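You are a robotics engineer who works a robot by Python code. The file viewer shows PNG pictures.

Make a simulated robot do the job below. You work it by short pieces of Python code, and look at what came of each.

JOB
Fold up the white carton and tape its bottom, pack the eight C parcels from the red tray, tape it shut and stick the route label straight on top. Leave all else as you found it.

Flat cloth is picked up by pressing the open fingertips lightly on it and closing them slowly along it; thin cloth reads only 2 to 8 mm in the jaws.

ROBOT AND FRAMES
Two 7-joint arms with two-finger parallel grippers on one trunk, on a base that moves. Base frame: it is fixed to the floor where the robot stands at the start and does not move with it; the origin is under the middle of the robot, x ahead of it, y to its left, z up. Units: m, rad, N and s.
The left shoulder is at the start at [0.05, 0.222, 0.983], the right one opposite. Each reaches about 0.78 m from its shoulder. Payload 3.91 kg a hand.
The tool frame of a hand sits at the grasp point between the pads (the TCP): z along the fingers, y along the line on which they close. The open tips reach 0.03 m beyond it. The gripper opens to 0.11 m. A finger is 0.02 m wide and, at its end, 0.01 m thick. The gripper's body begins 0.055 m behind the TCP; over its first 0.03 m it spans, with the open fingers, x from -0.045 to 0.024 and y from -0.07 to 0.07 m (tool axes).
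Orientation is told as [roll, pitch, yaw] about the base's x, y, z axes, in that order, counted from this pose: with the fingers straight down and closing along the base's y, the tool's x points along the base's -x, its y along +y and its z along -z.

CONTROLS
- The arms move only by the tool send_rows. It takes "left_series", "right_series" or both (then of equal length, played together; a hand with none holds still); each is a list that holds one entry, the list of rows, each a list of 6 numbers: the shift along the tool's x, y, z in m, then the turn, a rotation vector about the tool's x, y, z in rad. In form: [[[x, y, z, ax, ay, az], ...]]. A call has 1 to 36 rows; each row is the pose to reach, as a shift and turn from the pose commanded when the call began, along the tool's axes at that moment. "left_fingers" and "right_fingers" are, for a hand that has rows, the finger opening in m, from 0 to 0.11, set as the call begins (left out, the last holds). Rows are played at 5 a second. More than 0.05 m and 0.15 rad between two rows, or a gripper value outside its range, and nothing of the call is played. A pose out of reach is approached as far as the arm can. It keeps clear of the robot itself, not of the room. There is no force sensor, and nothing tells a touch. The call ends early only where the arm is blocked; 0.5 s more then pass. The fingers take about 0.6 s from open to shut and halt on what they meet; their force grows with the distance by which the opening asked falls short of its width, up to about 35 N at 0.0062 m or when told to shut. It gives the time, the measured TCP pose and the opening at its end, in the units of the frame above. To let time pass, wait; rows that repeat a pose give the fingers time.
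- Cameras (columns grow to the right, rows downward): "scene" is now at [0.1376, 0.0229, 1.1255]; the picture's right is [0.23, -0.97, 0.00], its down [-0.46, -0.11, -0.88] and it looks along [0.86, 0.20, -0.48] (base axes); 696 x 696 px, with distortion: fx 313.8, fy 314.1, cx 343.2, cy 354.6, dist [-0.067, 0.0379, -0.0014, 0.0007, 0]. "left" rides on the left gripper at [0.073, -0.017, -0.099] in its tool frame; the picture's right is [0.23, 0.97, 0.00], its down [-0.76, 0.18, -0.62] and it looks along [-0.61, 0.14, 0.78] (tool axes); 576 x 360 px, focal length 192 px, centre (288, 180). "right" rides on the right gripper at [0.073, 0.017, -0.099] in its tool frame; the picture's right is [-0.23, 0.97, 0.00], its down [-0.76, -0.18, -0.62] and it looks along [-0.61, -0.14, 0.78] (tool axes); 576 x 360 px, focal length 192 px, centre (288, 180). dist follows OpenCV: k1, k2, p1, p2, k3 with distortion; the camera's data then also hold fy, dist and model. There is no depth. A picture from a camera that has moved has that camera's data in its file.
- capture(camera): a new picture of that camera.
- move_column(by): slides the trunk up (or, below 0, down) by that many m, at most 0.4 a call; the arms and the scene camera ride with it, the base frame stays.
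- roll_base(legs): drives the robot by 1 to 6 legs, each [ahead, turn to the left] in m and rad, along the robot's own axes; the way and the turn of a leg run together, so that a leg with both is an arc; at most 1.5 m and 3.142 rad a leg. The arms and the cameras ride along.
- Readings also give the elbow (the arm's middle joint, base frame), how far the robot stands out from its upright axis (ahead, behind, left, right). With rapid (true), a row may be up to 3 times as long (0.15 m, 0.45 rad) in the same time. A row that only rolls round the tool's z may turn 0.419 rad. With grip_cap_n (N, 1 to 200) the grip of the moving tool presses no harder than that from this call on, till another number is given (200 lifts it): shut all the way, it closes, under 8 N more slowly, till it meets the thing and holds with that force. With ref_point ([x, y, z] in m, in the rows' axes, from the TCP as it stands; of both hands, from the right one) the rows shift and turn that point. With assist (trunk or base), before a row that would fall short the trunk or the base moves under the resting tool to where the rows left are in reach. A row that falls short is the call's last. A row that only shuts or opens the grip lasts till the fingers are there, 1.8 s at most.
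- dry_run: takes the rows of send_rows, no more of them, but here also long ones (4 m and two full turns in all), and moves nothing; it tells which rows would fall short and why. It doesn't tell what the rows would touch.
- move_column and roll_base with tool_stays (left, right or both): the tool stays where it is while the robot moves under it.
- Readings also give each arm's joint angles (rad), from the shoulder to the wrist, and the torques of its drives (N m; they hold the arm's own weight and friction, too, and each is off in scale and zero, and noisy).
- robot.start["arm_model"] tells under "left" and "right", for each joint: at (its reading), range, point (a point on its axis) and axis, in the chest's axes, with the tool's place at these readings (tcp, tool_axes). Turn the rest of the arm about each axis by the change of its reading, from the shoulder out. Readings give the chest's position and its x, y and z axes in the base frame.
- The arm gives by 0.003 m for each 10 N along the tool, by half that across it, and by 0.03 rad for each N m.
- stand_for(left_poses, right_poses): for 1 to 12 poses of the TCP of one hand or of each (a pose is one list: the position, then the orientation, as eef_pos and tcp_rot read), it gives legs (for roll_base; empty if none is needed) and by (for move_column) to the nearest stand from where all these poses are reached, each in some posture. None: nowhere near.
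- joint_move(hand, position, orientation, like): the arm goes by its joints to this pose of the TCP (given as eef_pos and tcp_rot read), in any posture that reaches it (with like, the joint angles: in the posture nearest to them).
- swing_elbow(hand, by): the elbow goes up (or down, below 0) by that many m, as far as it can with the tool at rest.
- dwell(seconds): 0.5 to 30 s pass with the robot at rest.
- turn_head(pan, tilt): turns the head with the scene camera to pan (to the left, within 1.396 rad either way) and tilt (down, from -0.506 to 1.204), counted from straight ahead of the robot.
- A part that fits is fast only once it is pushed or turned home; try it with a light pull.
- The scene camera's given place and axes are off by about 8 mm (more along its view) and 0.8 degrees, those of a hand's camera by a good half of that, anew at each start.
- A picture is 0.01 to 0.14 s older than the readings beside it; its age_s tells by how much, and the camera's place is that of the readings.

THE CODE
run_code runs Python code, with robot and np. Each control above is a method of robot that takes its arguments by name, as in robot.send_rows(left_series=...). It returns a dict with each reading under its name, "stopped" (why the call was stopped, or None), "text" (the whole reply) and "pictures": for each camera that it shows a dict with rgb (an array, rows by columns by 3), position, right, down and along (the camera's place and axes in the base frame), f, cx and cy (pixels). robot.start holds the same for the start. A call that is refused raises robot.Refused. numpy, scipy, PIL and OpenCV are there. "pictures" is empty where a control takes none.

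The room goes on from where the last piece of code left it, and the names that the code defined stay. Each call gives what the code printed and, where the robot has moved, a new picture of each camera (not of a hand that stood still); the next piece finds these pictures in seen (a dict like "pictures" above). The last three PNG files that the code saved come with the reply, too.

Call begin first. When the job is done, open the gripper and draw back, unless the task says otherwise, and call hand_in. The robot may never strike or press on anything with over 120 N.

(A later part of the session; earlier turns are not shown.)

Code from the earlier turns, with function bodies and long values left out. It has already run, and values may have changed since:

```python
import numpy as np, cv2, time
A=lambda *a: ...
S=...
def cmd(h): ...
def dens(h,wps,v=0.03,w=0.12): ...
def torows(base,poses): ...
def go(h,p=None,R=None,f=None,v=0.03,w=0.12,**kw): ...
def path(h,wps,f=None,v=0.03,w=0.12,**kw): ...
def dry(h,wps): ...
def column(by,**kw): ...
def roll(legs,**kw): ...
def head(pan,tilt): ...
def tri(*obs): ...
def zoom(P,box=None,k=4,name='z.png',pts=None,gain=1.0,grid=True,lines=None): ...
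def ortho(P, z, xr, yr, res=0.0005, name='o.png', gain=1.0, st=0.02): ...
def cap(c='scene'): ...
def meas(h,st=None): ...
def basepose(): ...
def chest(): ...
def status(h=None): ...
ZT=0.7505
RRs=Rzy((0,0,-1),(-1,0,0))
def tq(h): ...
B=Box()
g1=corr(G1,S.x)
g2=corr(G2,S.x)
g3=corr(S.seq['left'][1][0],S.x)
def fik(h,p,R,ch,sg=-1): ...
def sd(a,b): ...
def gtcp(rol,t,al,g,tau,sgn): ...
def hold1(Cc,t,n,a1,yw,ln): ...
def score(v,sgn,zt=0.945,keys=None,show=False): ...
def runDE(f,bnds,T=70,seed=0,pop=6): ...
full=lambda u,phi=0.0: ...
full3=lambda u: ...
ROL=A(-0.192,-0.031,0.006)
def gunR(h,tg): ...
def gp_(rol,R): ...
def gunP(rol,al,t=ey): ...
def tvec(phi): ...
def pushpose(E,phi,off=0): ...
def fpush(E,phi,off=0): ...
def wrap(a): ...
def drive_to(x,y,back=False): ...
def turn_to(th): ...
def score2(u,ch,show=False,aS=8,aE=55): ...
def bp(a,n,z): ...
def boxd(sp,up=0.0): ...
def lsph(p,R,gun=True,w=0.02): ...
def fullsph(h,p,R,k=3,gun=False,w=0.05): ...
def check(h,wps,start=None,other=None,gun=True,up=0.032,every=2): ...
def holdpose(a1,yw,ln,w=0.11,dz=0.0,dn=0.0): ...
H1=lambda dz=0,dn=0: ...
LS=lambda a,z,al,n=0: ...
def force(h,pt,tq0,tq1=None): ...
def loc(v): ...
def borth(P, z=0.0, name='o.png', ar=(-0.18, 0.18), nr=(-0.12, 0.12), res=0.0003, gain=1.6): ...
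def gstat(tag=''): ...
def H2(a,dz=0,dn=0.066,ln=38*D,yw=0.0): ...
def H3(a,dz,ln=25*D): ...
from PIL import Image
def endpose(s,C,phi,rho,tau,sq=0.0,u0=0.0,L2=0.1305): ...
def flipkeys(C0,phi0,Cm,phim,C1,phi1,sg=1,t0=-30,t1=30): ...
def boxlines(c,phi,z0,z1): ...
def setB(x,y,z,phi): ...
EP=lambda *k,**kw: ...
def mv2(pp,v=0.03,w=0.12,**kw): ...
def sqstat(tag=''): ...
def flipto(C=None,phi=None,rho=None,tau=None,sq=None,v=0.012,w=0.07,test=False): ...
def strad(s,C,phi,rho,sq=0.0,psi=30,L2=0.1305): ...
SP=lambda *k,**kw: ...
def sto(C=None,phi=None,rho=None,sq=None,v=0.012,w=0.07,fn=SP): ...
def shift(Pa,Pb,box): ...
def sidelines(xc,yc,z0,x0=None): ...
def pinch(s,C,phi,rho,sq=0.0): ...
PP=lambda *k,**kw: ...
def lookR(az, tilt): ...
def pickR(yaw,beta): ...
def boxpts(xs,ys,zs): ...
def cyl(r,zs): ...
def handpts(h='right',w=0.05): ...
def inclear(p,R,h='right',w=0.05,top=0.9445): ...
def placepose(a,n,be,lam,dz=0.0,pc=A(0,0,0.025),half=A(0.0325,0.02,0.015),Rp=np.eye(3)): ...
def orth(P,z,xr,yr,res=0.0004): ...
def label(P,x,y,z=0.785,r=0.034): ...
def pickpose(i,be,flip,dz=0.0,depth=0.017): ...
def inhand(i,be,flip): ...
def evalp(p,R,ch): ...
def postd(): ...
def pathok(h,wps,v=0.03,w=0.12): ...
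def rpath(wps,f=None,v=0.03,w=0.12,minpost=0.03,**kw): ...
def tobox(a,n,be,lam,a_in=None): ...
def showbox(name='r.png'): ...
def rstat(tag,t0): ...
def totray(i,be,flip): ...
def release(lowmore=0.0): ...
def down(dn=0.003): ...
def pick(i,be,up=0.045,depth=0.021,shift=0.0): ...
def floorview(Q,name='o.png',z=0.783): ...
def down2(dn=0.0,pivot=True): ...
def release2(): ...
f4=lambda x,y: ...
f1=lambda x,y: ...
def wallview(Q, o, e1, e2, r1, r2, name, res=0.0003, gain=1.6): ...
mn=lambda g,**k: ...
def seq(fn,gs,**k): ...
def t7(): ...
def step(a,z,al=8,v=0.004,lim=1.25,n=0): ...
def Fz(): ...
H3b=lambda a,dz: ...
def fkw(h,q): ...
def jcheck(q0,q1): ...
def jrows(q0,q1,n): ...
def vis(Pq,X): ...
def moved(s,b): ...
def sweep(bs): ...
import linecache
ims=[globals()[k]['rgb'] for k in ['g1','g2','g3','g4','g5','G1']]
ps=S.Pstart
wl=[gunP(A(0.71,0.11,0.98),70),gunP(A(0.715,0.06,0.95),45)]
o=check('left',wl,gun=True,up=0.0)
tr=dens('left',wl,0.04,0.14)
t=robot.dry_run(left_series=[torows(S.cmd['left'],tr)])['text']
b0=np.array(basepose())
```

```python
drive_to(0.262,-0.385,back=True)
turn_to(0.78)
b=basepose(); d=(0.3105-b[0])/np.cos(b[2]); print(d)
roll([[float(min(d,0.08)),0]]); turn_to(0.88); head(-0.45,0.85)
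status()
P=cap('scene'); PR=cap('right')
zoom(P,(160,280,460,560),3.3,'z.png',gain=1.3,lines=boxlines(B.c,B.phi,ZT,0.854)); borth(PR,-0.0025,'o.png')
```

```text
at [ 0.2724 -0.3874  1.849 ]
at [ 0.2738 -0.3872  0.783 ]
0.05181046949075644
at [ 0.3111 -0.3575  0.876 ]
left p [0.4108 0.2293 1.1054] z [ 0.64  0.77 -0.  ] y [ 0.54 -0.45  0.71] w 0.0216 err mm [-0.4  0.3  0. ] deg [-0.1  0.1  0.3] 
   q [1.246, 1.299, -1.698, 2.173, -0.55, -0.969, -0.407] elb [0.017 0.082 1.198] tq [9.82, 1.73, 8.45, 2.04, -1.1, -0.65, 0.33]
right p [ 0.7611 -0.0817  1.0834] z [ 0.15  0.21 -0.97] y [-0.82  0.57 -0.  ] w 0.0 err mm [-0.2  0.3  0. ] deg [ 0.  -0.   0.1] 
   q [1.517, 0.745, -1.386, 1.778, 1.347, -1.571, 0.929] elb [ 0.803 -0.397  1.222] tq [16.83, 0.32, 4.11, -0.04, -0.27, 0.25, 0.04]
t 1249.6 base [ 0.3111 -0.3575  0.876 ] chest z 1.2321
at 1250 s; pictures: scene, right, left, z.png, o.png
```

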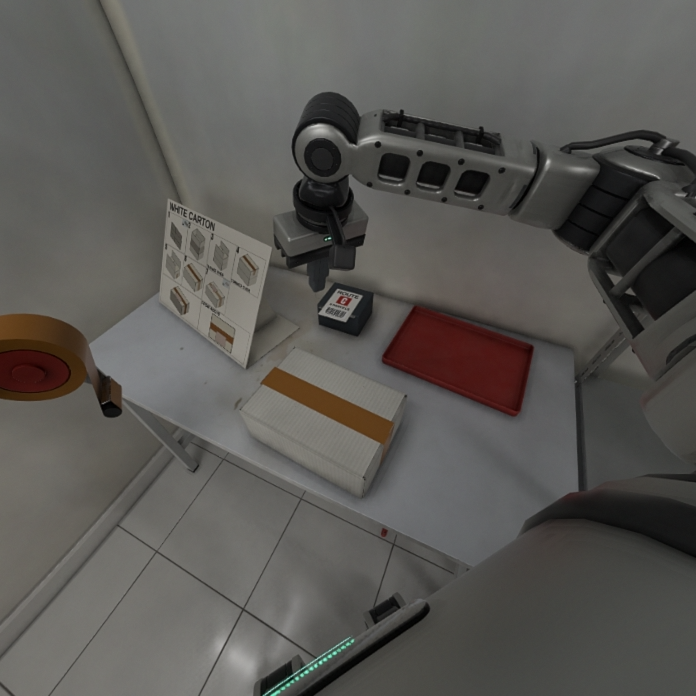

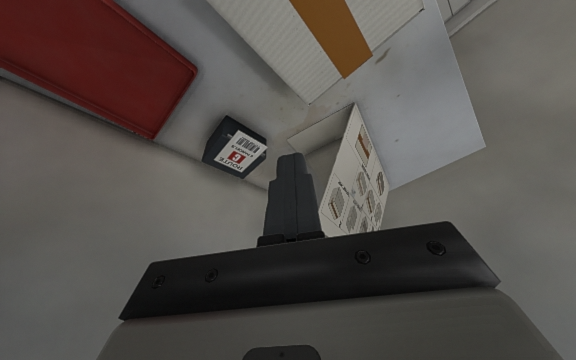

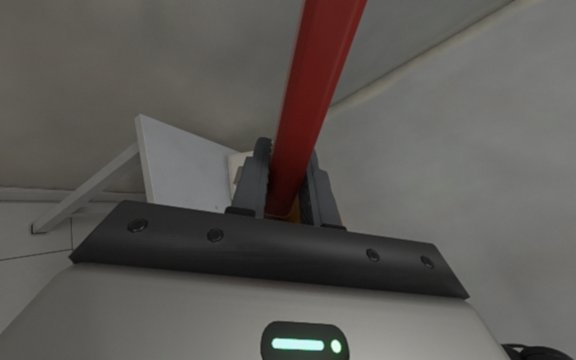

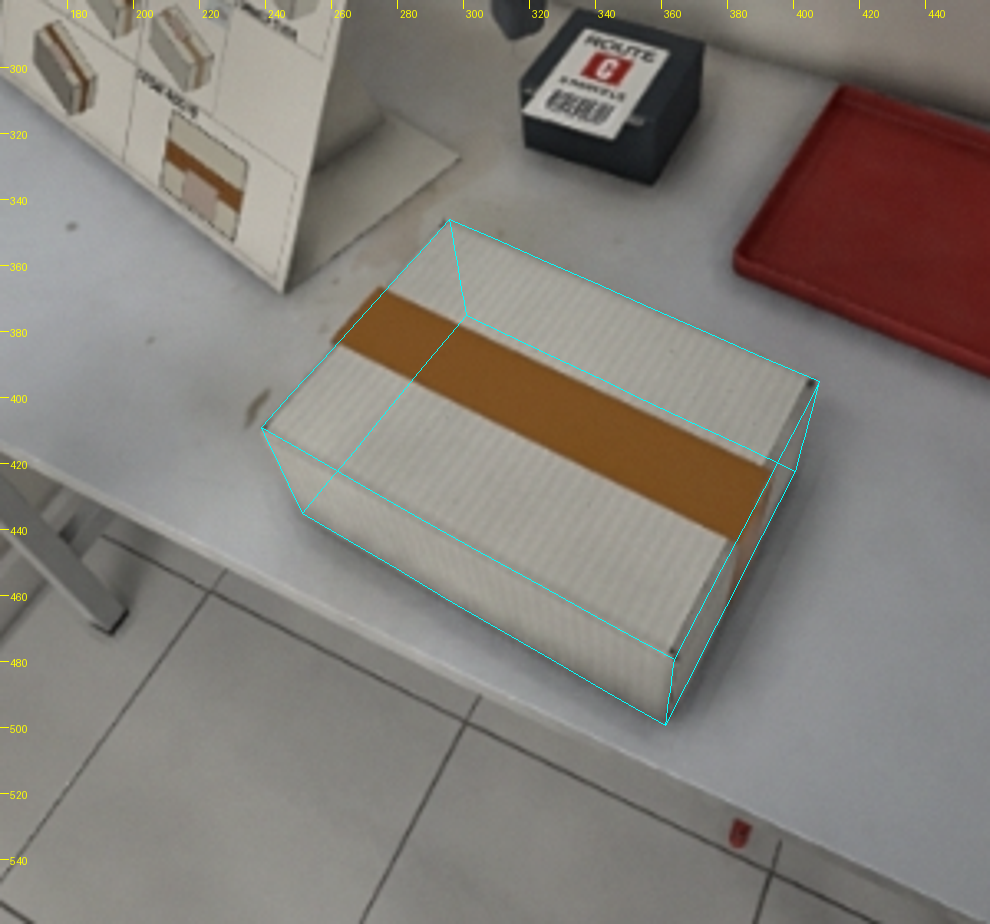

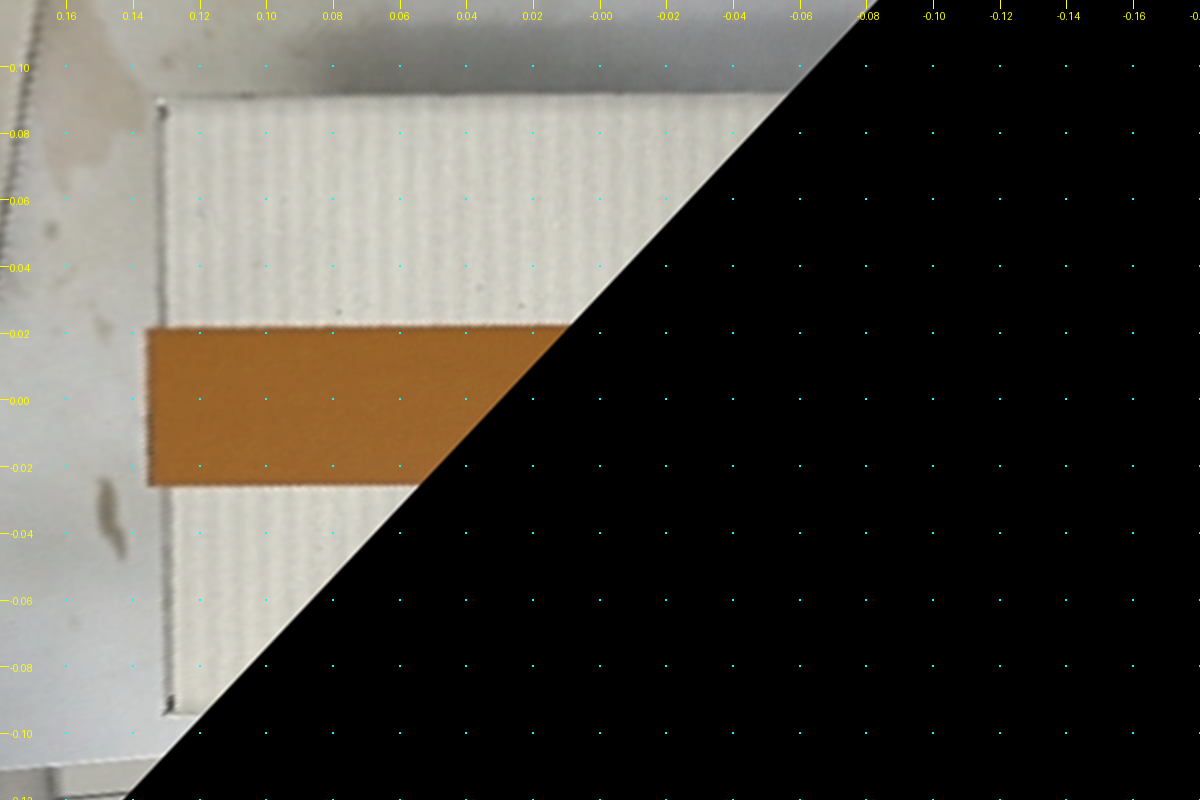

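```python
roll([[-0.06,0]]); drive_to(0.309,-0.335); turn_to(0.878)
setB(0.688,-0.1168,0.8565,0.090)
RW=(A(0.90,-0.22,1.02),H1()[1])
rpath([RW],f=0.11); column(1.205-chest()[0][2]); rpath([(A(0.91,-0.22,0.99),H1()[1])])
wl=[LS(0.13,0.11,42,n=-0.08),LS(0.0,0.08,25),LS(-0.12,0.06,10),LS(-0.17,0.04,8),LS(-0.168,-0.05,8)]
o=check('left',wl,gun=True,up=0.0); print(np.round(o[:,0],2)); print(np.round(o[:,1],2)); print(np.round(o[:,2],3))
tr=dens('left',wl,0.04,0.14); t=robot.dry_run(left_series=[torows(S.cmd['left'],tr)])['text']; print(len(tr),t); status(); print(postd())
```

```text
at [ 0.3094 -0.3373  1.064 ]
at [ 0.3095 -0.3333  0.881 ]
left 29 min margin,other,box,card,post [-0.056  0.07   0.026  0.183  0.243] at [ 8 24 28  9 24]
[ 0.35  0.37  0.39  0.43  0.47  0.53  0.6   0.68 -0.06  0.71  0.66  0.62  0.58  0.56  0.55  0.55  0.51  0.47  0.45  0.44  0.44  0.4   0.34  0.28  0.23  0.23
  0.24  0.24  0.25]
[0.46 0.43 0.41 0.39 0.36 0.34 0.32 0.3  0.29 0.26 0.24 0.22 0.2  0.18 0.16 0.14 0.14 0.13 0.13 0.14 0.12 0.1  0.09 0.08 0.07 0.08 0.09 0.1  0.11]
[0.169 0.148 0.129 0.114 0.102 0.095 0.093 0.094 0.099 0.093 0.088 0.084 0.079 0.075 0.072 0.069 0.064 0.06  0.057 0.054 0.051 0.049 0.042 0.04  0.044 0.031
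 0.026 0.026 0.026]
22 every row is in reach
left p [0.404  0.2479 1.0799] z [ 0.64  0.77 -0.  ] y [ 0.54 -0.45  0.71] w 0.0216 err mm [-0.2  0.1 -0.3] deg [ 0.  -0.  -0.1] 
   q [1.23, 1.297, -1.691, 2.169, -0.562, -0.97, -0.401] elb [0.013 0.097 1.174] tq [9.78, 2.06, 8.25, 2.08, -1.05, -0.63, 0.35]
right p [ 0.9079 -0.2189  0.9895] z [-0.42 -0.13 -0.9 ] y [-0.29  0.96 -0.  ] w 0.1103 err mm [-2.1  1.1 -0.5] deg [-0.2  0.1 -0. ] 
   q [1.386, 0.874, -1.4, 0.963, 1.744, -1.88, 0.712] elb [ 0.811 -0.418  1.176] tq [17.91, 1.76, 3.05, 0.49, 0.19, -0.21, 0.1]
t 1258.7 base [ 0.3095 -0.3334  0.881 ] chest z 1.2106
0.188
at 1259 s; pictures: scene, right, left
```

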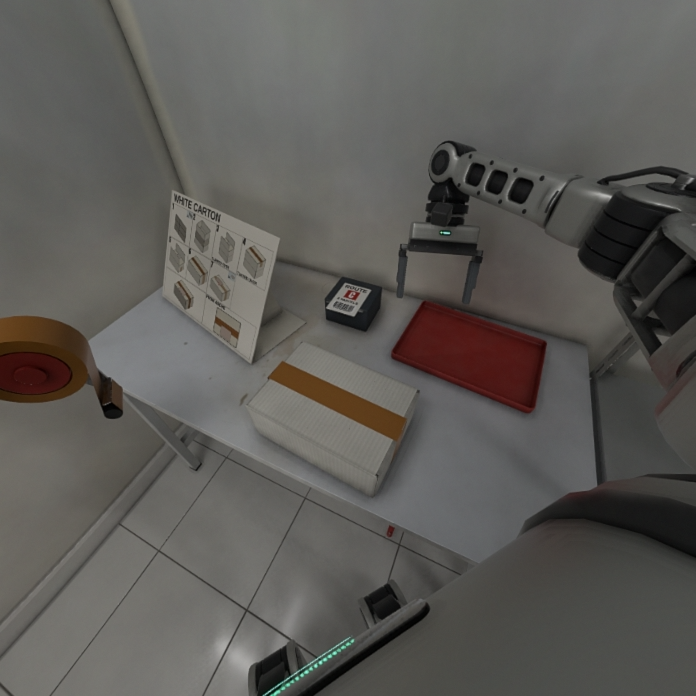

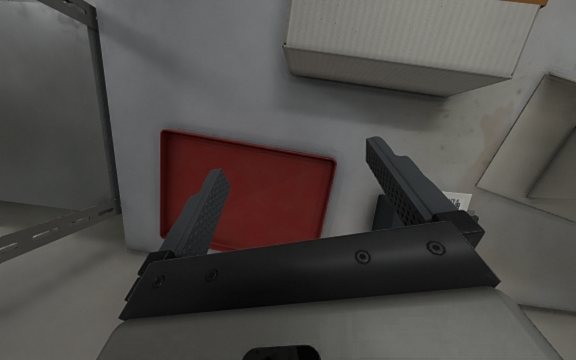

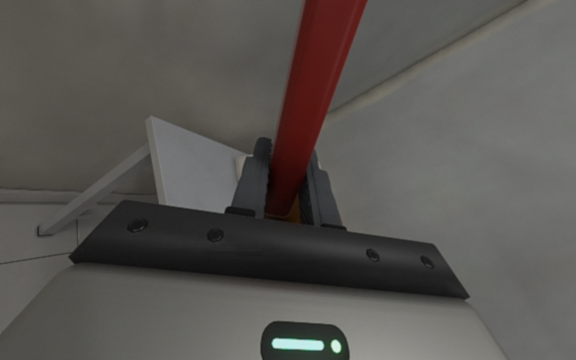

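```python
path('left',wl[:3],v=0.025,w=0.1); status('left')
path('left',wl[3:],v=0.015,w=0.1); status('left')
tl0=tq('left'); gstat('ready')
wr=[H1(0.08,0.06),H1(0.03)]
o=check('right',wr,gun=True,up=0.0)
P=cap('scene'); p,R=meas('left'); rp=[p+R@(ROL+A(0,0,z)) for z in(-0.025,0,0.025)]
zoom(P,(200,250,560,600),2.8,'z.png',gain=1.3,pts=rp,lines=boxlines(B.c,B.phi,ZT,0.854))
```

```text
left p [ 0.6706 -0.2335  1.1083] z [ 1.   -0.09 -0.  ] y [-0.09 -0.98  0.18] w 0.0216 err mm [-0.9 -0.6 -2.7] deg [-0.2  0.1  0.1] 
   q [1.662, -0.14, -1.998, 2.063, -0.272, -1.274, -0.942] elb [0.401 0.031 1.232] tq [10.17, 0.6, 8.22, 0.22, -1.42, -0.67, 0.22]
t 1264.4 base [ 0.3095 -0.3334  0.881 ] chest z 1.2125
left p [ 0.667  -0.2857  0.9987] z [ 1.   -0.09 -0.01] y [-0.09 -0.99  0.14] w 0.0216 err mm [ 0.4  1.8 -2.2] deg [-0.   0.3 -0.2] 
   q [1.122, -0.195, -2.063, 1.817, -0.621, -1.225, -1.176] elb [ 0.39  -0.006  1.079] tq [9.04, -4.4, 8.12, 3.47, -1.4, -0.34, 0.14]
t 1267.1 base [ 0.3095 -0.3333  0.881 ] chest z 1.2128
ready rol [-166.4   -0.8  -52.3] dev [ 1.6 -0.8 -2.3] F [ 0.  0. -0.] t7 0.00 w 0.0216
right 10 min margin,other,box,card,post [0.202 0.045 0.03  0.12  0.146] at [0 9 9 6 0]
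at 1267 s; pictures: scene, left, z.png
```

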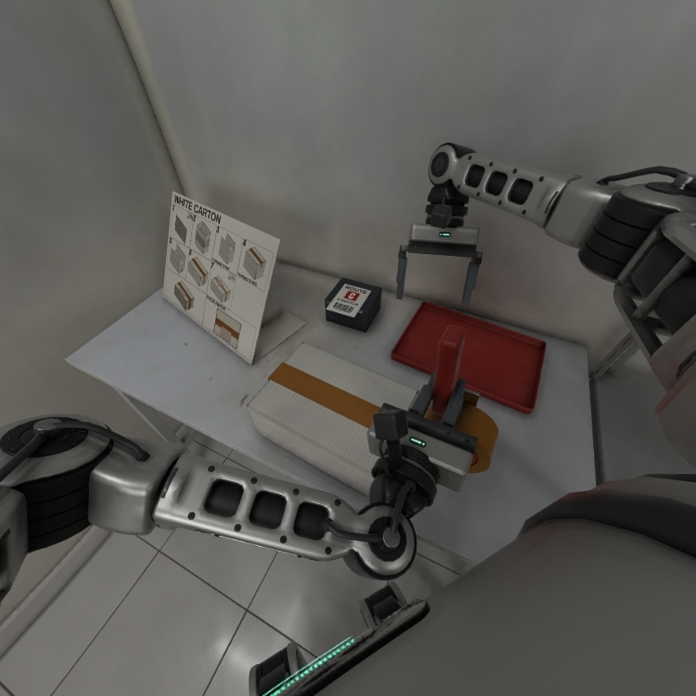

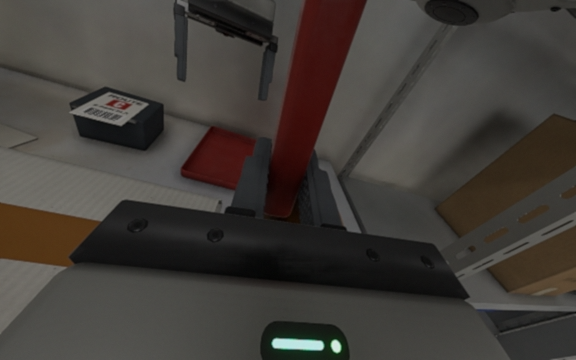

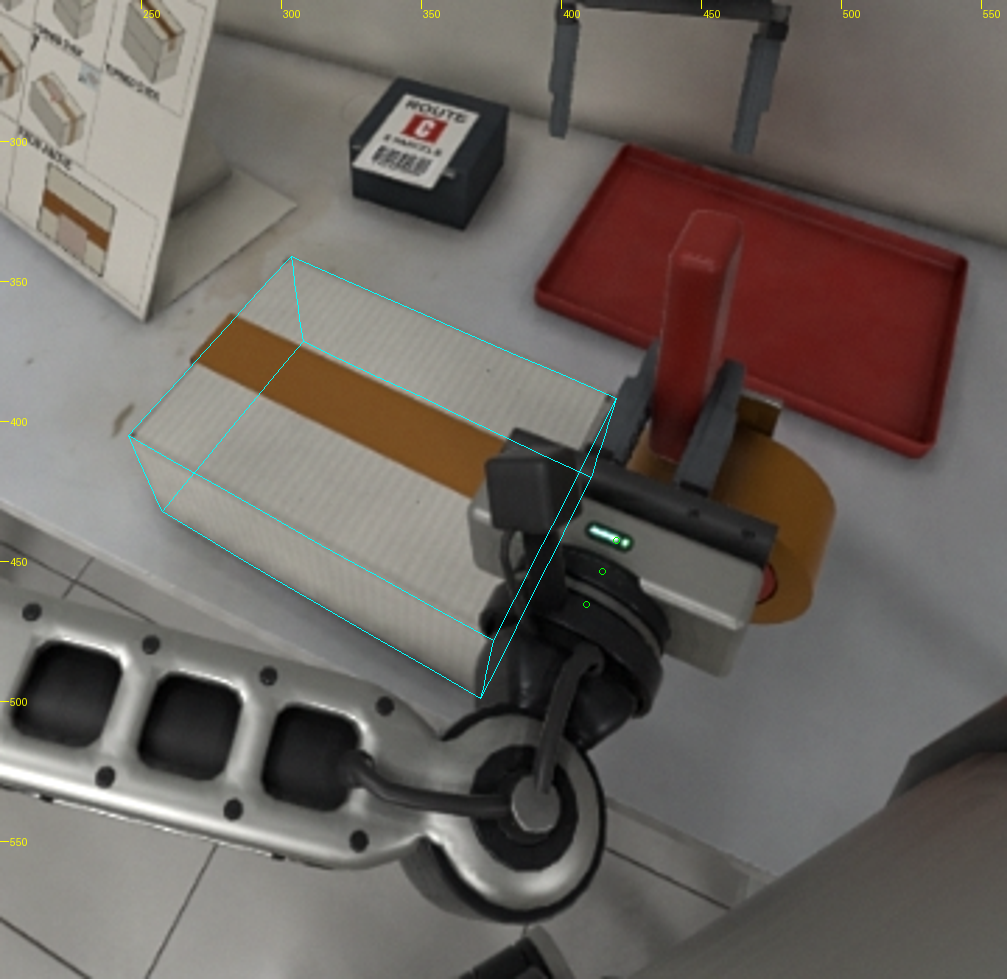

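```python
rpath(wr,v=0.02); rpath([H1(0.004)],v=0.006); tr0=tq('right')
for dz in(0.0,-0.003,-0.005,-0.007,-0.009):
    rpath([H1(dz)],v=0.003); p,R=meas('right'); tip=p+R@A(-0.009,0,0.029); F=loc(force('right',tip,tr0)); print(dz,np.round(loc(tip-B.c),4),np.round(F,1))
    if F[2]>15: break
PR=cap('right'); borth(PR,-0.0025,'o.png')
go('left',*LS(-0.152,-0.053,8),v=0.006); tl0=tq('left'); gstat('free')
for a in(-0.147,-0.144,-0.142,-0.140,-0.138,-0.136,-0.134):
    go('left',*LS(a,-0.053,8),v=0.003); gstat(a)
    p,R=meas('left'); F=loc(force('left',p+R@ROL,tl0))
    if F[0]<-3.8: break
aW=a
PR=cap('right'); zoom(PR,(0,0,260,240),4,'r.png',gain=1.6)
```

```text
0.0 [ 0.0409 -0.0012  0.0004] [-0.6 -0.   1.6]
-0.003 [ 0.0409 -0.0014  0.0001] [-1.5 -0.1  6.6]
-0.005 [ 0.0409 -0.0014 -0.    ] [-2.7  0.1  9.7]
-0.007 [ 0.0409 -0.0014 -0.0001] [-3.9  0.3 13.8]
-0.009 [ 0.0416 -0.0011 -0.0018] [-6.2  0.5 20.6]
free rol [-153.3   -1.2  -54.6] dev [-1.3 -1.2 -1.6] F [ 0.  0. -0.] t7 0.00 w 0.0216
-0.147 rol [-147.9    0.7  -54.5] dev [-0.9  0.7 -1.5] F [-0.1 -0.2  0.1] t7 0.00 w 0.0216
-0.144 rol [-147.3    0.7  -54.7] dev [-3.3  0.7 -1.7] F [-3.3  1.3 -0.6] t7 -0.64 w 0.0216
-0.142 rol [-146.     2.1  -54.9] dev [-4.   2.1 -1.9] F [-3.7  2.2 -1.4] t7 -0.72 w 0.0216
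-0.14 rol [-146.3    0.6  -55.6] dev [-6.3  0.6 -2.6] F [-4.1  2.2 -1.5] t7 -0.81 w 0.0216
at 1280 s; pictures: scene, right, left, o.png, r.png
```

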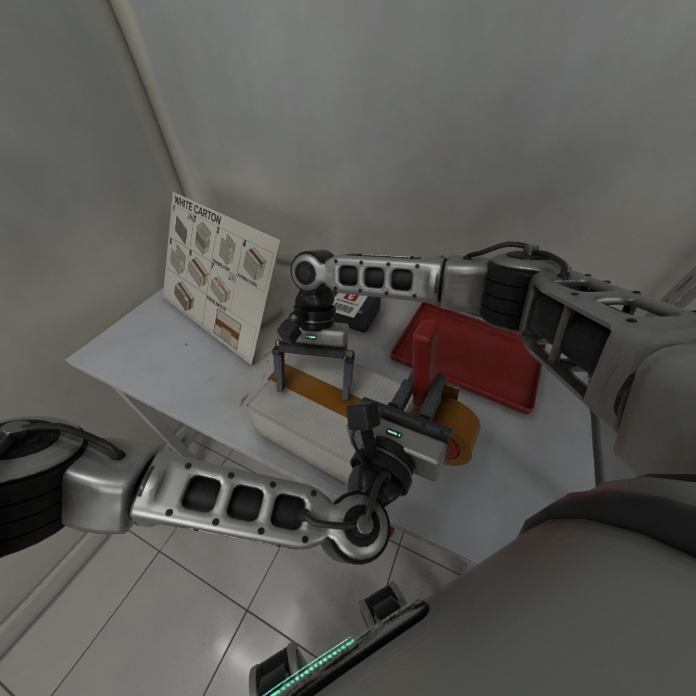

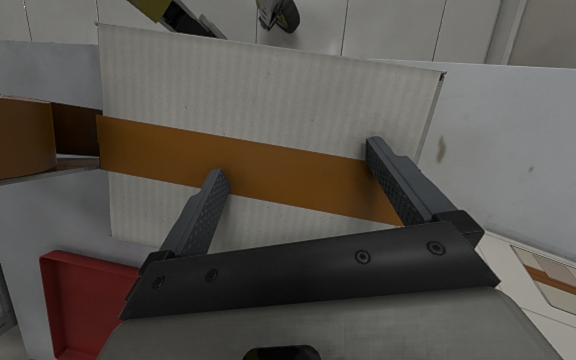

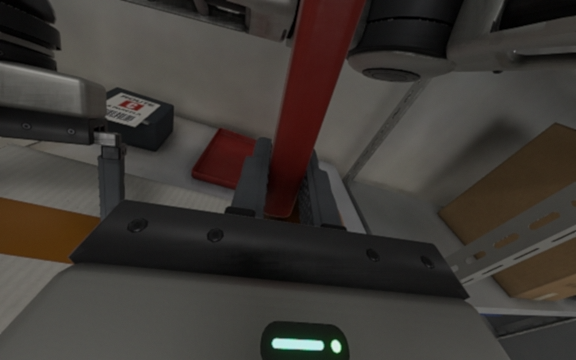

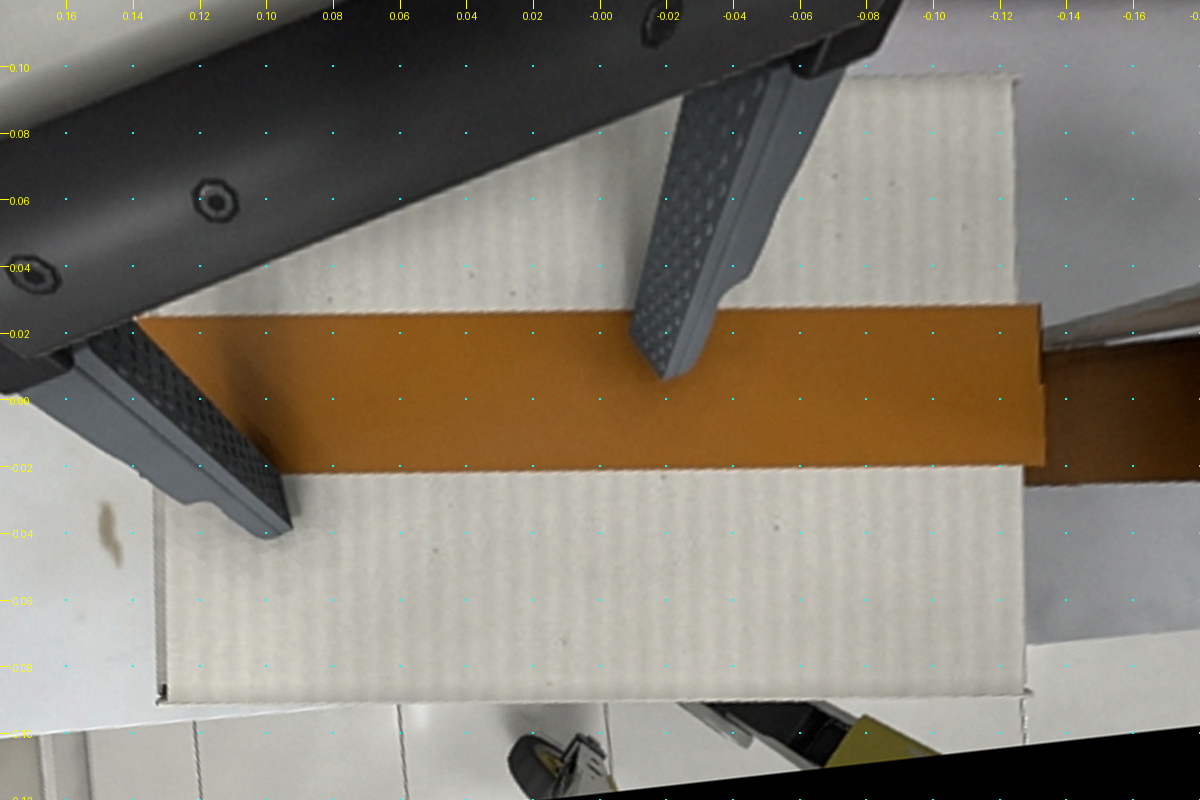

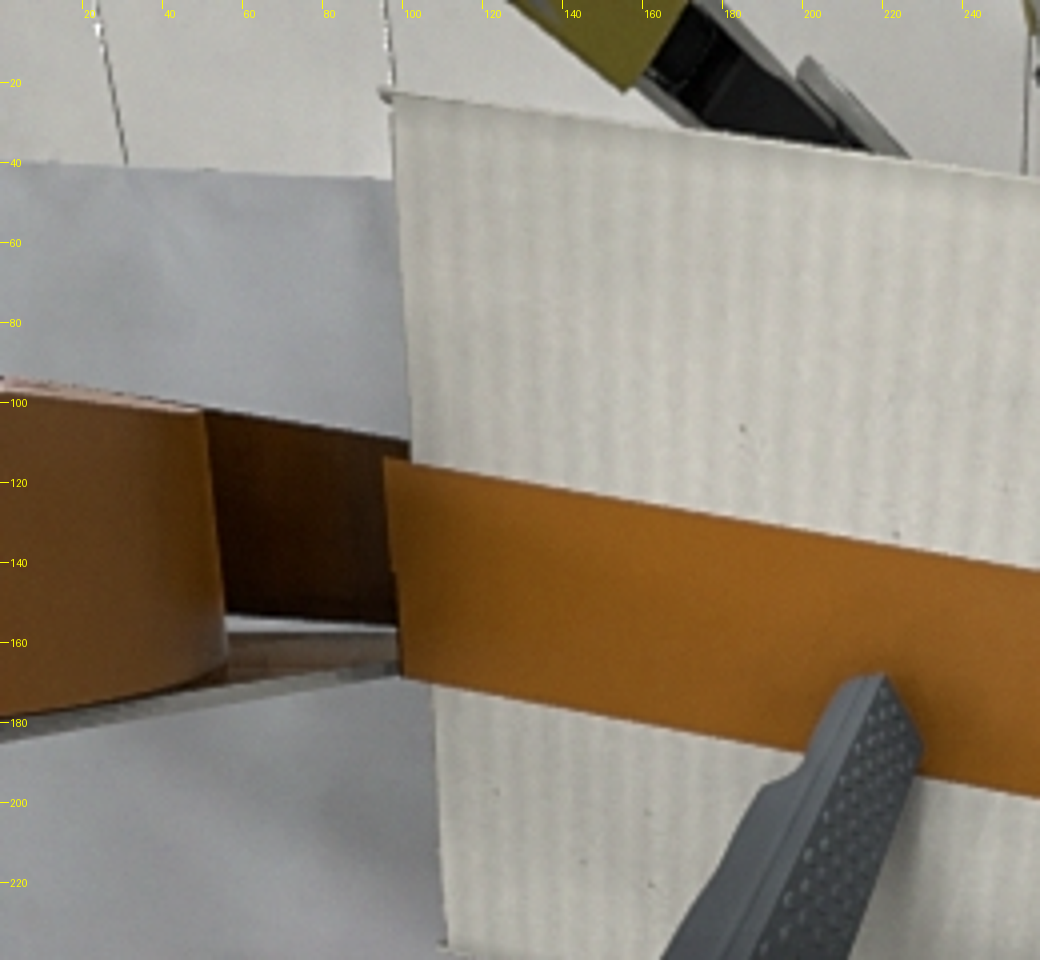

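```python
step(-0.139,-0.053); step(-0.139,-0.035); step(-0.139,-0.018); step(-0.139,-0.006)
step(-0.139,0.002); step(-0.138,0.007); step(-0.135,0.010); step(-0.131,0.0115); step(-0.127,0.0115); step(-0.122,0.0112); step(-0.115,0.011)
PR=cap('right'); zoom(PR,(0,0,260,240),4,'r.png',gain=1.6)
```

```text
-0.1390 -0.0530 8 rol [-144.1   -1.   -54.9] dev [-5.1 -1.  -1.9] F [-5.2  3.  -2.3] t7 -1.01 w 0.0216
-0.1390 -0.0350 8 rol [-145.     0.9  -38. ] dev [-6.   0.9 -3. ] F [-4.9  3.7 -3.5] t7 -0.95 w 0.0216
-0.1390 -0.0180 8 rol [-145.4   -1.   -21.2] dev [-6.4 -1.  -3.2] F [-4.8  1.4 -1.4] t7 -0.94 w 0.0216
-0.1390 -0.0060 8 rol [-144.8    0.7   -8.9] dev [-5.8  0.7 -2.9] F [-4.4  0.8 -1.8] t7 -0.86 w 0.0216
-0.1390 0.0020 8 rol [-143.8    0.    -0.6] dev [-4.8  0.  -2.6] F [-4.7  1.5 -0.2] t7 -0.92 w 0.0216
-0.1380 0.0070 8 rol [-138.7   -1.     5.3] dev [-0.7 -1.  -1.7] F [-2.4  0.6  2. ] t7 -0.46 w 0.0216
-0.1350 0.0100 8 rol [-137.3   -1.1    7.2] dev [-2.3 -1.1 -2.8] F [-3.   0.9  1. ] t7 -0.58 w 0.0216
-0.1310 0.0115 8 rol [-133.     0.3   10.3] dev [-2.   0.3 -1.2] F [-3.6  1.7  1.4] t7 -0.71 w 0.0216
-0.1270 0.0115 8 rol [-130.2   -0.3   12.2] dev [-3.2 -0.3  0.7] F [-4.3 -0.4  6.4] t7 -0.83 w 0.0216
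-0.1220 0.0112 8 rol [-119.5    0.6   13. ] dev [2.5 0.6 1.8] F [-1.  -0.5  6.9] t7 -0.14 w 0.0216
-0.1150 0.0110 8 rol [-114.     0.9   11.4] dev [1.  0.9 0.4] F [-1.2 -0.1  8. ] t7 -0.17 w 0.0216
at 1290 s; pictures: scene, left, r.png
```

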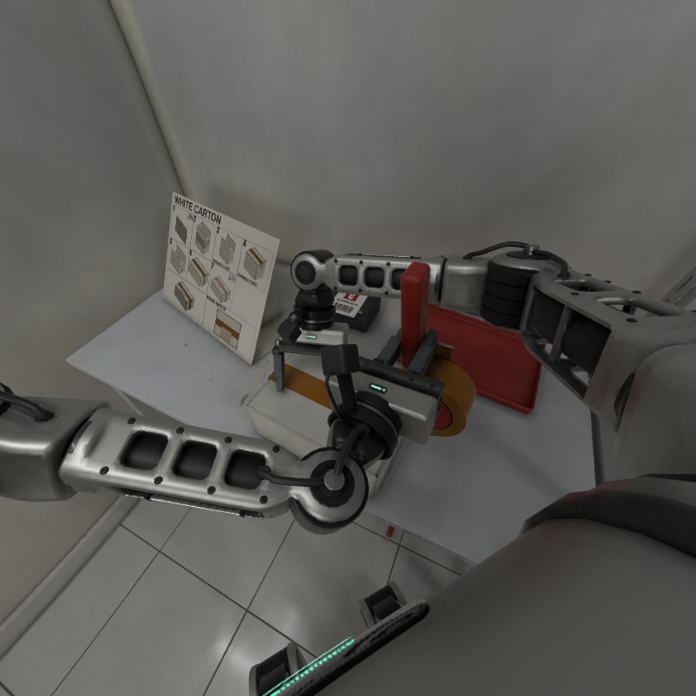

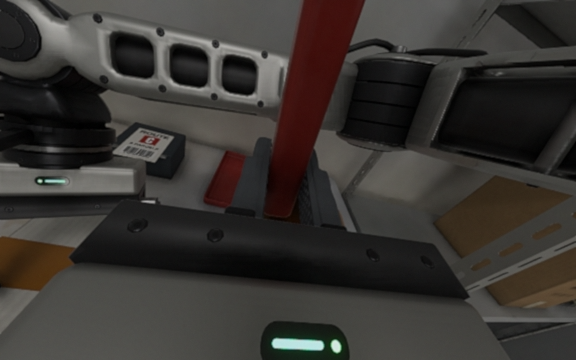

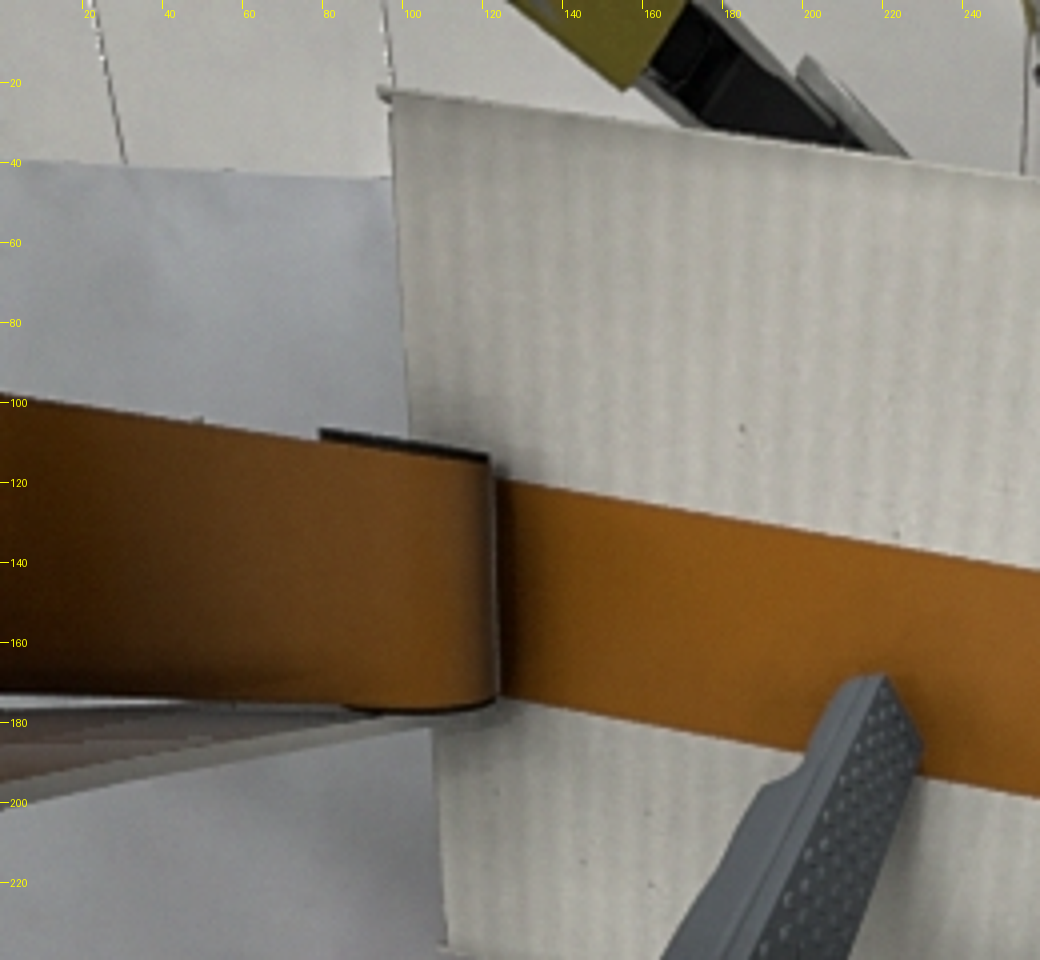

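```python
zT=0.009
step(-0.113,zT); step(-0.10,zT); step(-0.085,zT); step(-0.074,zT)
wr=[H1(0.01),H1(0.05,0.05),(A(0.87,-0.13,0.97),H1()[1])]
o=check('right',wr,gun=True,up=0.0)
rpath(wr[:1],v=0.005); rpath(wr[1:],v=0.02); gstat('alone')
wl=[LS(a,zT,al) for a,al in((-0.04,10),(0.0,12),(0.05,14),(0.095,15))]
o=check('left',wl,gun=True,up=0.0)
if 'every' in dry('left',wl)['text']:
    for a,al in((-0.055,9),(-0.03,10),(0.0,12),(0.03,13),(0.06,14),(0.095,15)):
        step(a,zT,al,v=0.005)
P=cap('scene'); zoom(P,(200,280,480,530),3.6,'z.png',gain=1.4,lines=boxlines(B.c,B.phi,ZT,0.854)); status()
```

```text
-0.1130 0.0090 8 rol [-113.4    1.    12.2] dev [-0.4  1.   3.2] F [-1.6 -0.1 11.1] t7 -0.24 w 0.0216
-0.1000 0.0090 8 rol [-100.1    2.4   12. ] dev [-0.1  2.4  3. ] F [-1.9 -0.9 13.6] t7 -0.29 w 0.0216
-0.0850 0.0090 8 rol [-85.7   1.8  12.1] dev [-0.7  1.8  3.1] F [-1.8 -0.7 13.6] t7 -0.27 w 0.0216
-0.0740 0.0090 8 rol [-75.3   1.5  11. ] dev [-1.3  1.5  2. ] F [-2.1  0.9 10.7] t7 -0.34 w 0.0216
right 9 min margin,other,box,card,post [0.232 0.036 0.01  0.121 0.18 ] at [8 0 0 4 6]
alone rol [-71.3   2.7  12.5] dev [2.7 2.7 3.5] F [-1.8 -0.6 12.5] t7 -0.23 w 0.0216
left 8 min margin,other,box,card,post [ 0.538  0.089 -0.003  0.155  0.355] at [0 7 0 7 0]
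every row is in reach
-0.0550 0.0090 9 rol [-53.2   2.7  11.7] dev [1.8 2.7 2.7] F [-1.9  0.9 14.9] t7 -0.31 w 0.0216
-0.0300 0.0090 10 rol [-29.3   1.1  12.3] dev [0.7 1.1 3.3] F [-1.7  1.5 11.2] t7 -0.30 w 0.0216
0.0000 0.0090 12 rol [ 2.2  2.3 12. ] dev [2.2 2.3 3. ] F [-2.1  4.3  7.3] t7 -0.40 w 0.0216
0.0300 0.0090 13 rol [30.1  2.6 12.2] dev [0.1 2.6 3.2] F [-2.2  4.9  7.9] t7 -0.46 w 0.0216
0.0600 0.0090 14 rol [60.   2.8 12.6] dev [-0.   2.8  3.6] F [-2.1  7.4  3.8] t7 -0.41 w 0.0216
0.0950 0.0090 15 rol [94.9  3.9 12.6] dev [-0.1  3.9  3.6] F [-2.4  9.5  0.9] t7 -0.43 w 0.0216
left p [ 0.6952 -0.0012  1.0624] z [ 1.   -0.09  0.01] y [-0.09 -0.96  0.26] w 0.0216 err mm [2.9 0.8 3.4] deg [-0.4 -0.3 -0.1] 
   q [1.335, 0.459, -1.785, 1.747, -0.871, -0.464, -0.653] elb [0.252 0.123 1.144] tq [9.54, 0.25, 4.52, 0.17, -0.06, 0.1, -0.19]
right p [ 0.8675 -0.1281  0.9675] z [-0.42 -0.13 -0.9 ] y [-0.29  0.96 -0.  ] w 0.11 err mm [-2.5  1.9 -2.5] deg [-0.1 -0.1  0. ] 
   q [1.381, 0.613, -1.431, 0.801, 1.754, -1.806, 0.798] elb [ 0.791 -0.346  1.165] tq [19.41, 1.32, 2.79, 0.23, 0.27, -0.25, 0.04]
t 1308.2 base [ 0.3095 -0.3333  0.881 ] chest z 1.2118
at 1308 s; pictures: scene, right, left, z.png
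```

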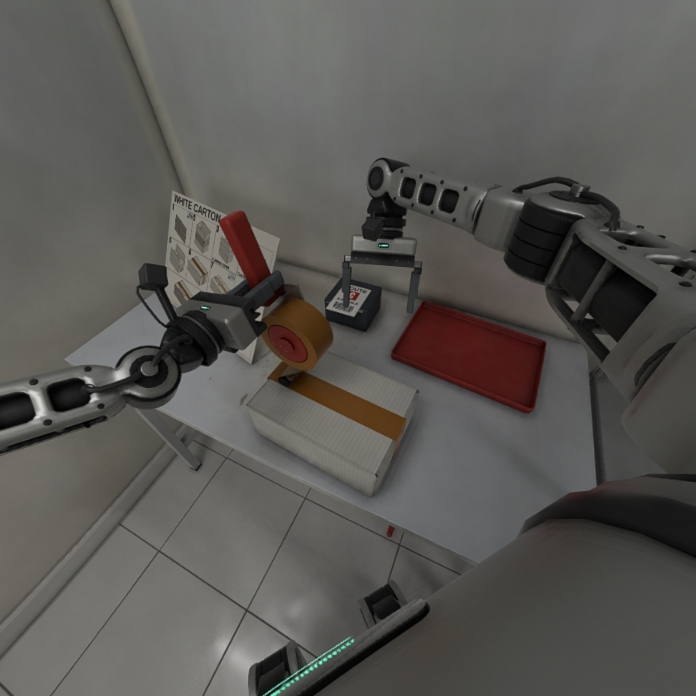

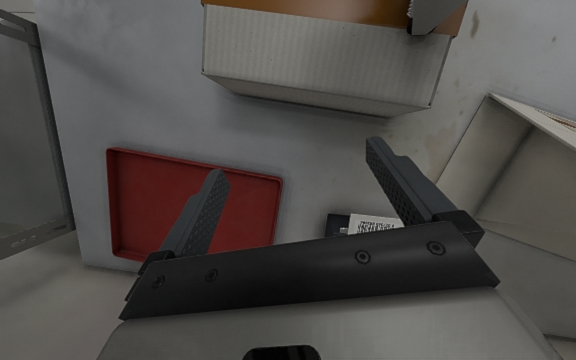

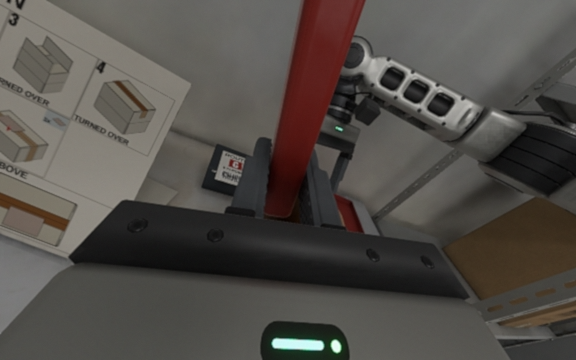

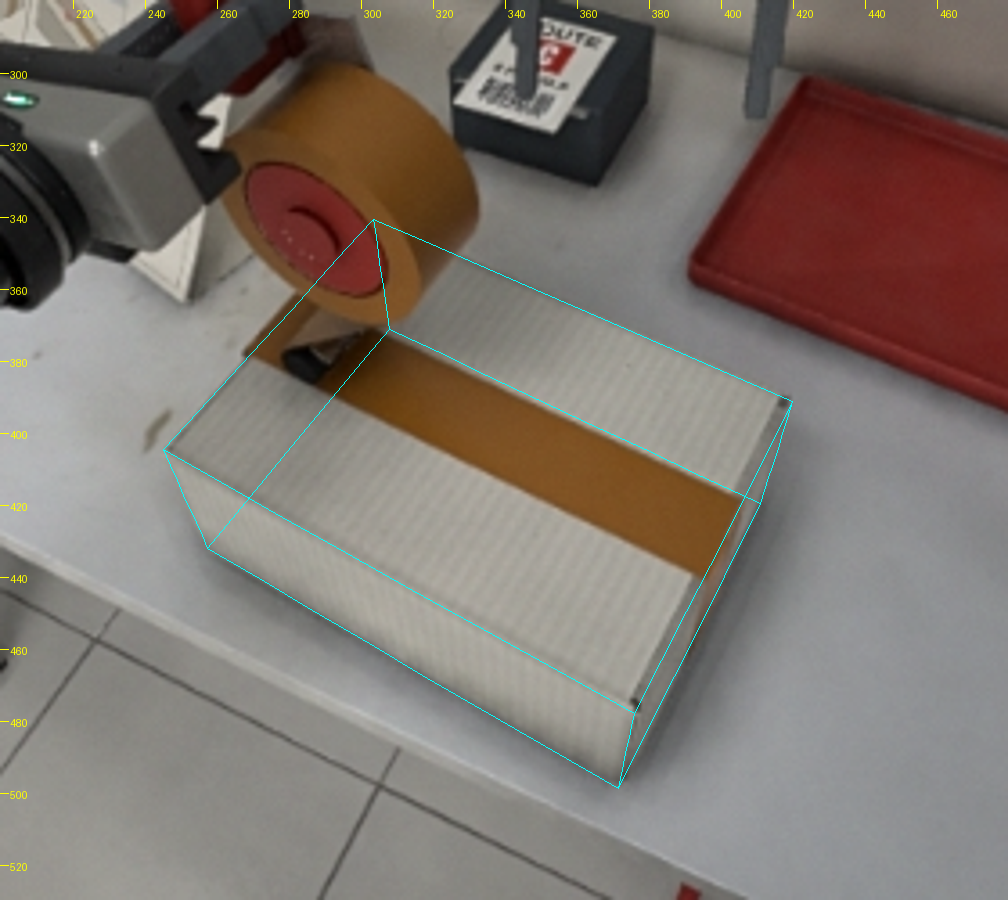

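```python
wr=[(A(0.82,-0.18,0.98),pickR(45,0)),H3b(-0.078,0.05),H3b(-0.075,0.008)]
o=check('right',wr,gun=True,up=0.0); print(pathok('right',wr))
if o[:,1].min()>0.02:
    rpath(wr[:2],f=0.09,v=0.025); rpath(wr[2:],v=0.01); tr0=tq('right'); print(postd())
    for dz in(0.001,-0.002,-0.004,-0.006,-0.008,-0.0095):
        rpath([H3b(-0.075,dz)],v=0.003); p,R=meas('right'); tip=p+R@A(0.009,0,0.029); F=loc(force('right',tip,tr0)); print(dz,np.round(loc(tip-B.c),4),np.round(F,1))
        if F[2]>15: break
    PR=cap('right'); borth(PR,-0.0025,'o.png')
keys=[(0.108,0.0135,15),(0.108,0.0135,35),(0.108,0.0135,58),(0.146,0.003,58),(0.143,-0.03,58),(0.143,-0.066,58),(0.143,-0.066,45),(0.143,-0.066,32),(0.18,-0.06,32)]
for k_ in keys:
    q,m,el,Sh=fik('left',*LS(*k_),chest()); print(k_); 
    for j in (1,2,3,4): print('    ',np.round(q[j],2),round(m[j],2),np.round(el[j],2))
status('left')
```

```text
right 15 min margin,other,box,card,post [0.211 0.037 0.007 0.163 0.087] at [12  7 14  0 11]
0.055
0.118
0.001 [-0.0737 -0.0018  0.0006] [-0.7 -0.1  1.7]
-0.002 [-0.0739 -0.0006 -0.    ] [-2.5  1.1  5.6]
-0.004 [-0.0739 -0.0006 -0.0001] [-1.8  0.3  7.4]
-0.006 [-0.0738 -0.0005 -0.0002] [-2.3 -0.5 10.6]
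-0.008 [-0.0739 -0.0006 -0.0003] [-4.1  1.  16.6]
(0.108, 0.0135, 15)
     [ 0.68  0.34 -0.93  1.73  0.71 -0.28 -2.83] 0.17 [0.22 0.04 1.  ]
     [ 0.86  0.44 -1.18  1.73  0.1  -0.2  -2.04] 0.78 [0.22 0.08 1.04]
     [ 1.07  0.49 -1.44  1.73 -0.61 -0.25 -1.14] 0.78 [0.23 0.11 1.08]
     [ 1.3   0.49 -1.72  1.73 -0.89 -0.4  -0.67] 0.78 [0.24 0.12 1.14]
(0.108, 0.0135, 35)
     [ 0.71  0.34 -0.85  1.51  1.53 -0.27  2.98] 0.02 [0.23 0.05 1.  ]
     [ 0.87  0.44 -1.11  1.51  1.82 -0.09  2.87] 0.13 [0.22 0.08 1.04]
     [ 1.05  0.5  -1.38  1.51 -1.8  -0.1   0.4 ] 0.9 [0.22 0.11 1.08]
     [ 1.26  0.5  -1.68  1.51 -1.53 -0.28  0.31] 0.89 [0.23 0.12 1.13]
(0.108, 0.0135, 58)
     [ 0.75  0.29 -0.82  1.16  2.25 -0.42  2.61] 0.39 [0.25 0.05 1.01]
     [ 0.88  0.37 -1.08  1.16  2.76 -0.33  2.29] 0.1 [0.24 0.08 1.04]
     [ 1.02  0.42 -1.36  1.16 -2.87 -0.32  1.83] -0.0 [0.24 0.1  1.07]
     [ 1.17  0.43 -1.64  1.16 -2.32 -0.4   1.48] 0.55 [0.25 0.11 1.1 ]
(0.146, 0.003, 58)
     [ 0.83  0.24 -0.8   0.92  2.4  -0.55  2.43] 0.46 [0.27 0.05 1.03]
     [ 0.93  0.31 -1.06  0.92  2.81 -0.49  2.23] 0.05 [0.26 0.07 1.05]
     [ 1.04  0.35 -1.34  0.92 -3.01 -0.48  1.98] -0.15 [0.26 0.09 1.07]
     [ 1.16  0.36 -1.61  0.92 -2.58 -0.52  1.75] 0.29 [0.27 0.1  1.1 ]
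(0.143, -0.03, 58)
     [ 0.82  0.2  -0.82  0.8   2.53 -0.6   2.27] 0.34 [0.28 0.05 1.02]
     [ 0.9   0.26 -1.08  0.8   2.91 -0.56  2.09] -0.05 [0.27 0.06 1.04]
     [ 1.    0.29 -1.35  0.8  -2.97 -0.56  1.9 ] -0.11 [0.27 0.08 1.06]
     [ 1.1   0.3  -1.62  0.8  -2.58 -0.59  1.72] 0.28 [0.28 0.09 1.08]
(0.143, -0.066, 58)
     [ 0.84  0.13 -0.83  0.58  2.66 -0.71  2.08] 0.21 [0.3  0.04 1.02]
     [ 0.9   0.17 -1.09  0.58  2.99 -0.69  1.97] -0.13 [0.3  0.05 1.03]
     [ 0.97  0.19 -1.36  0.58 -2.95 -0.69  1.85] -0.09 [0.3  0.06 1.05]
     [ 1.04  0.2  -1.62  0.58 -2.61 -0.72  1.74] 0.23 [0.3  0.07 1.06]
(0.143, -0.066, 45)
     [ 0.74  0.23 -0.84  0.97  2.51 -0.5   2.06] 0.36 [0.26 0.04 1.  ]
     [ 0.84  0.3  -1.1   0.97  2.96 -0.45  1.81] -0.1 [0.25 0.06 1.03]
     [ 0.96  0.34 -1.37  0.97 -2.83 -0.45  1.52] 0.03 [0.26 0.08 1.05]
     [ 1.09  0.35 -1.65  0.97 -2.4  -0.52  1.29] 0.46 [0.27 0.09 1.08]
(0.143, -0.066, 32)
     [ 0.68  0.29 -0.86  1.23  2.32 -0.34  2.04] 0.54 [0.24 0.04 0.99]
     [ 0.81  0.37 -1.12  1.23  2.97 -0.26  1.59] -0.11 [0.23 0.06 1.02]
     [ 0.96  0.41 -1.4   1.23 -2.57 -0.3   1.04] 0.29 [0.24 0.09 1.05]
     [ 1.12  0.42 -1.68  1.23 -2.07 -0.41  0.74] 0.79 [0.25 0.1  1.09]
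(0.18, -0.06, 32)
     [ 0.74  0.27 -0.83  1.08  2.37 -0.44  2.  ] 0.49 [0.25 0.04 1.01]
     [ 0.86  0.34 -1.09  1.08  2.87 -0.38  1.7 ] -0.0 [0.25 0.07 1.03]
     [ 0.99  0.39 -1.36  1.08 -2.85 -0.38  1.33] 0.02 [0.25 0.09 1.06]
     [ 1.13  0.4  -1.64  1.08 -2.35 -0.45  1.04] 0.51 [0.26 0.1  1.09]
left p [ 0.695  -0.0015  1.0625] z [ 1.   -0.09  0.01] y [-0.09 -0.96  0.26] w 0.0216 err mm [2.6 0.5 3.5] deg [-0.3 -0.3  0. ] 
   q [1.332, 0.457, -1.785, 1.744, -0.878, -0.464, -0.651] elb [0.25  0.123 1.141] tq [9.98, 0.18, 4.5, 0.54, -0.13, -0.05, -0.14]
t 1316.0 base [ 0.3096 -0.3335  0.881 ] chest z 1.2115
at 1316 s; pictures: scene, right, o.png
```

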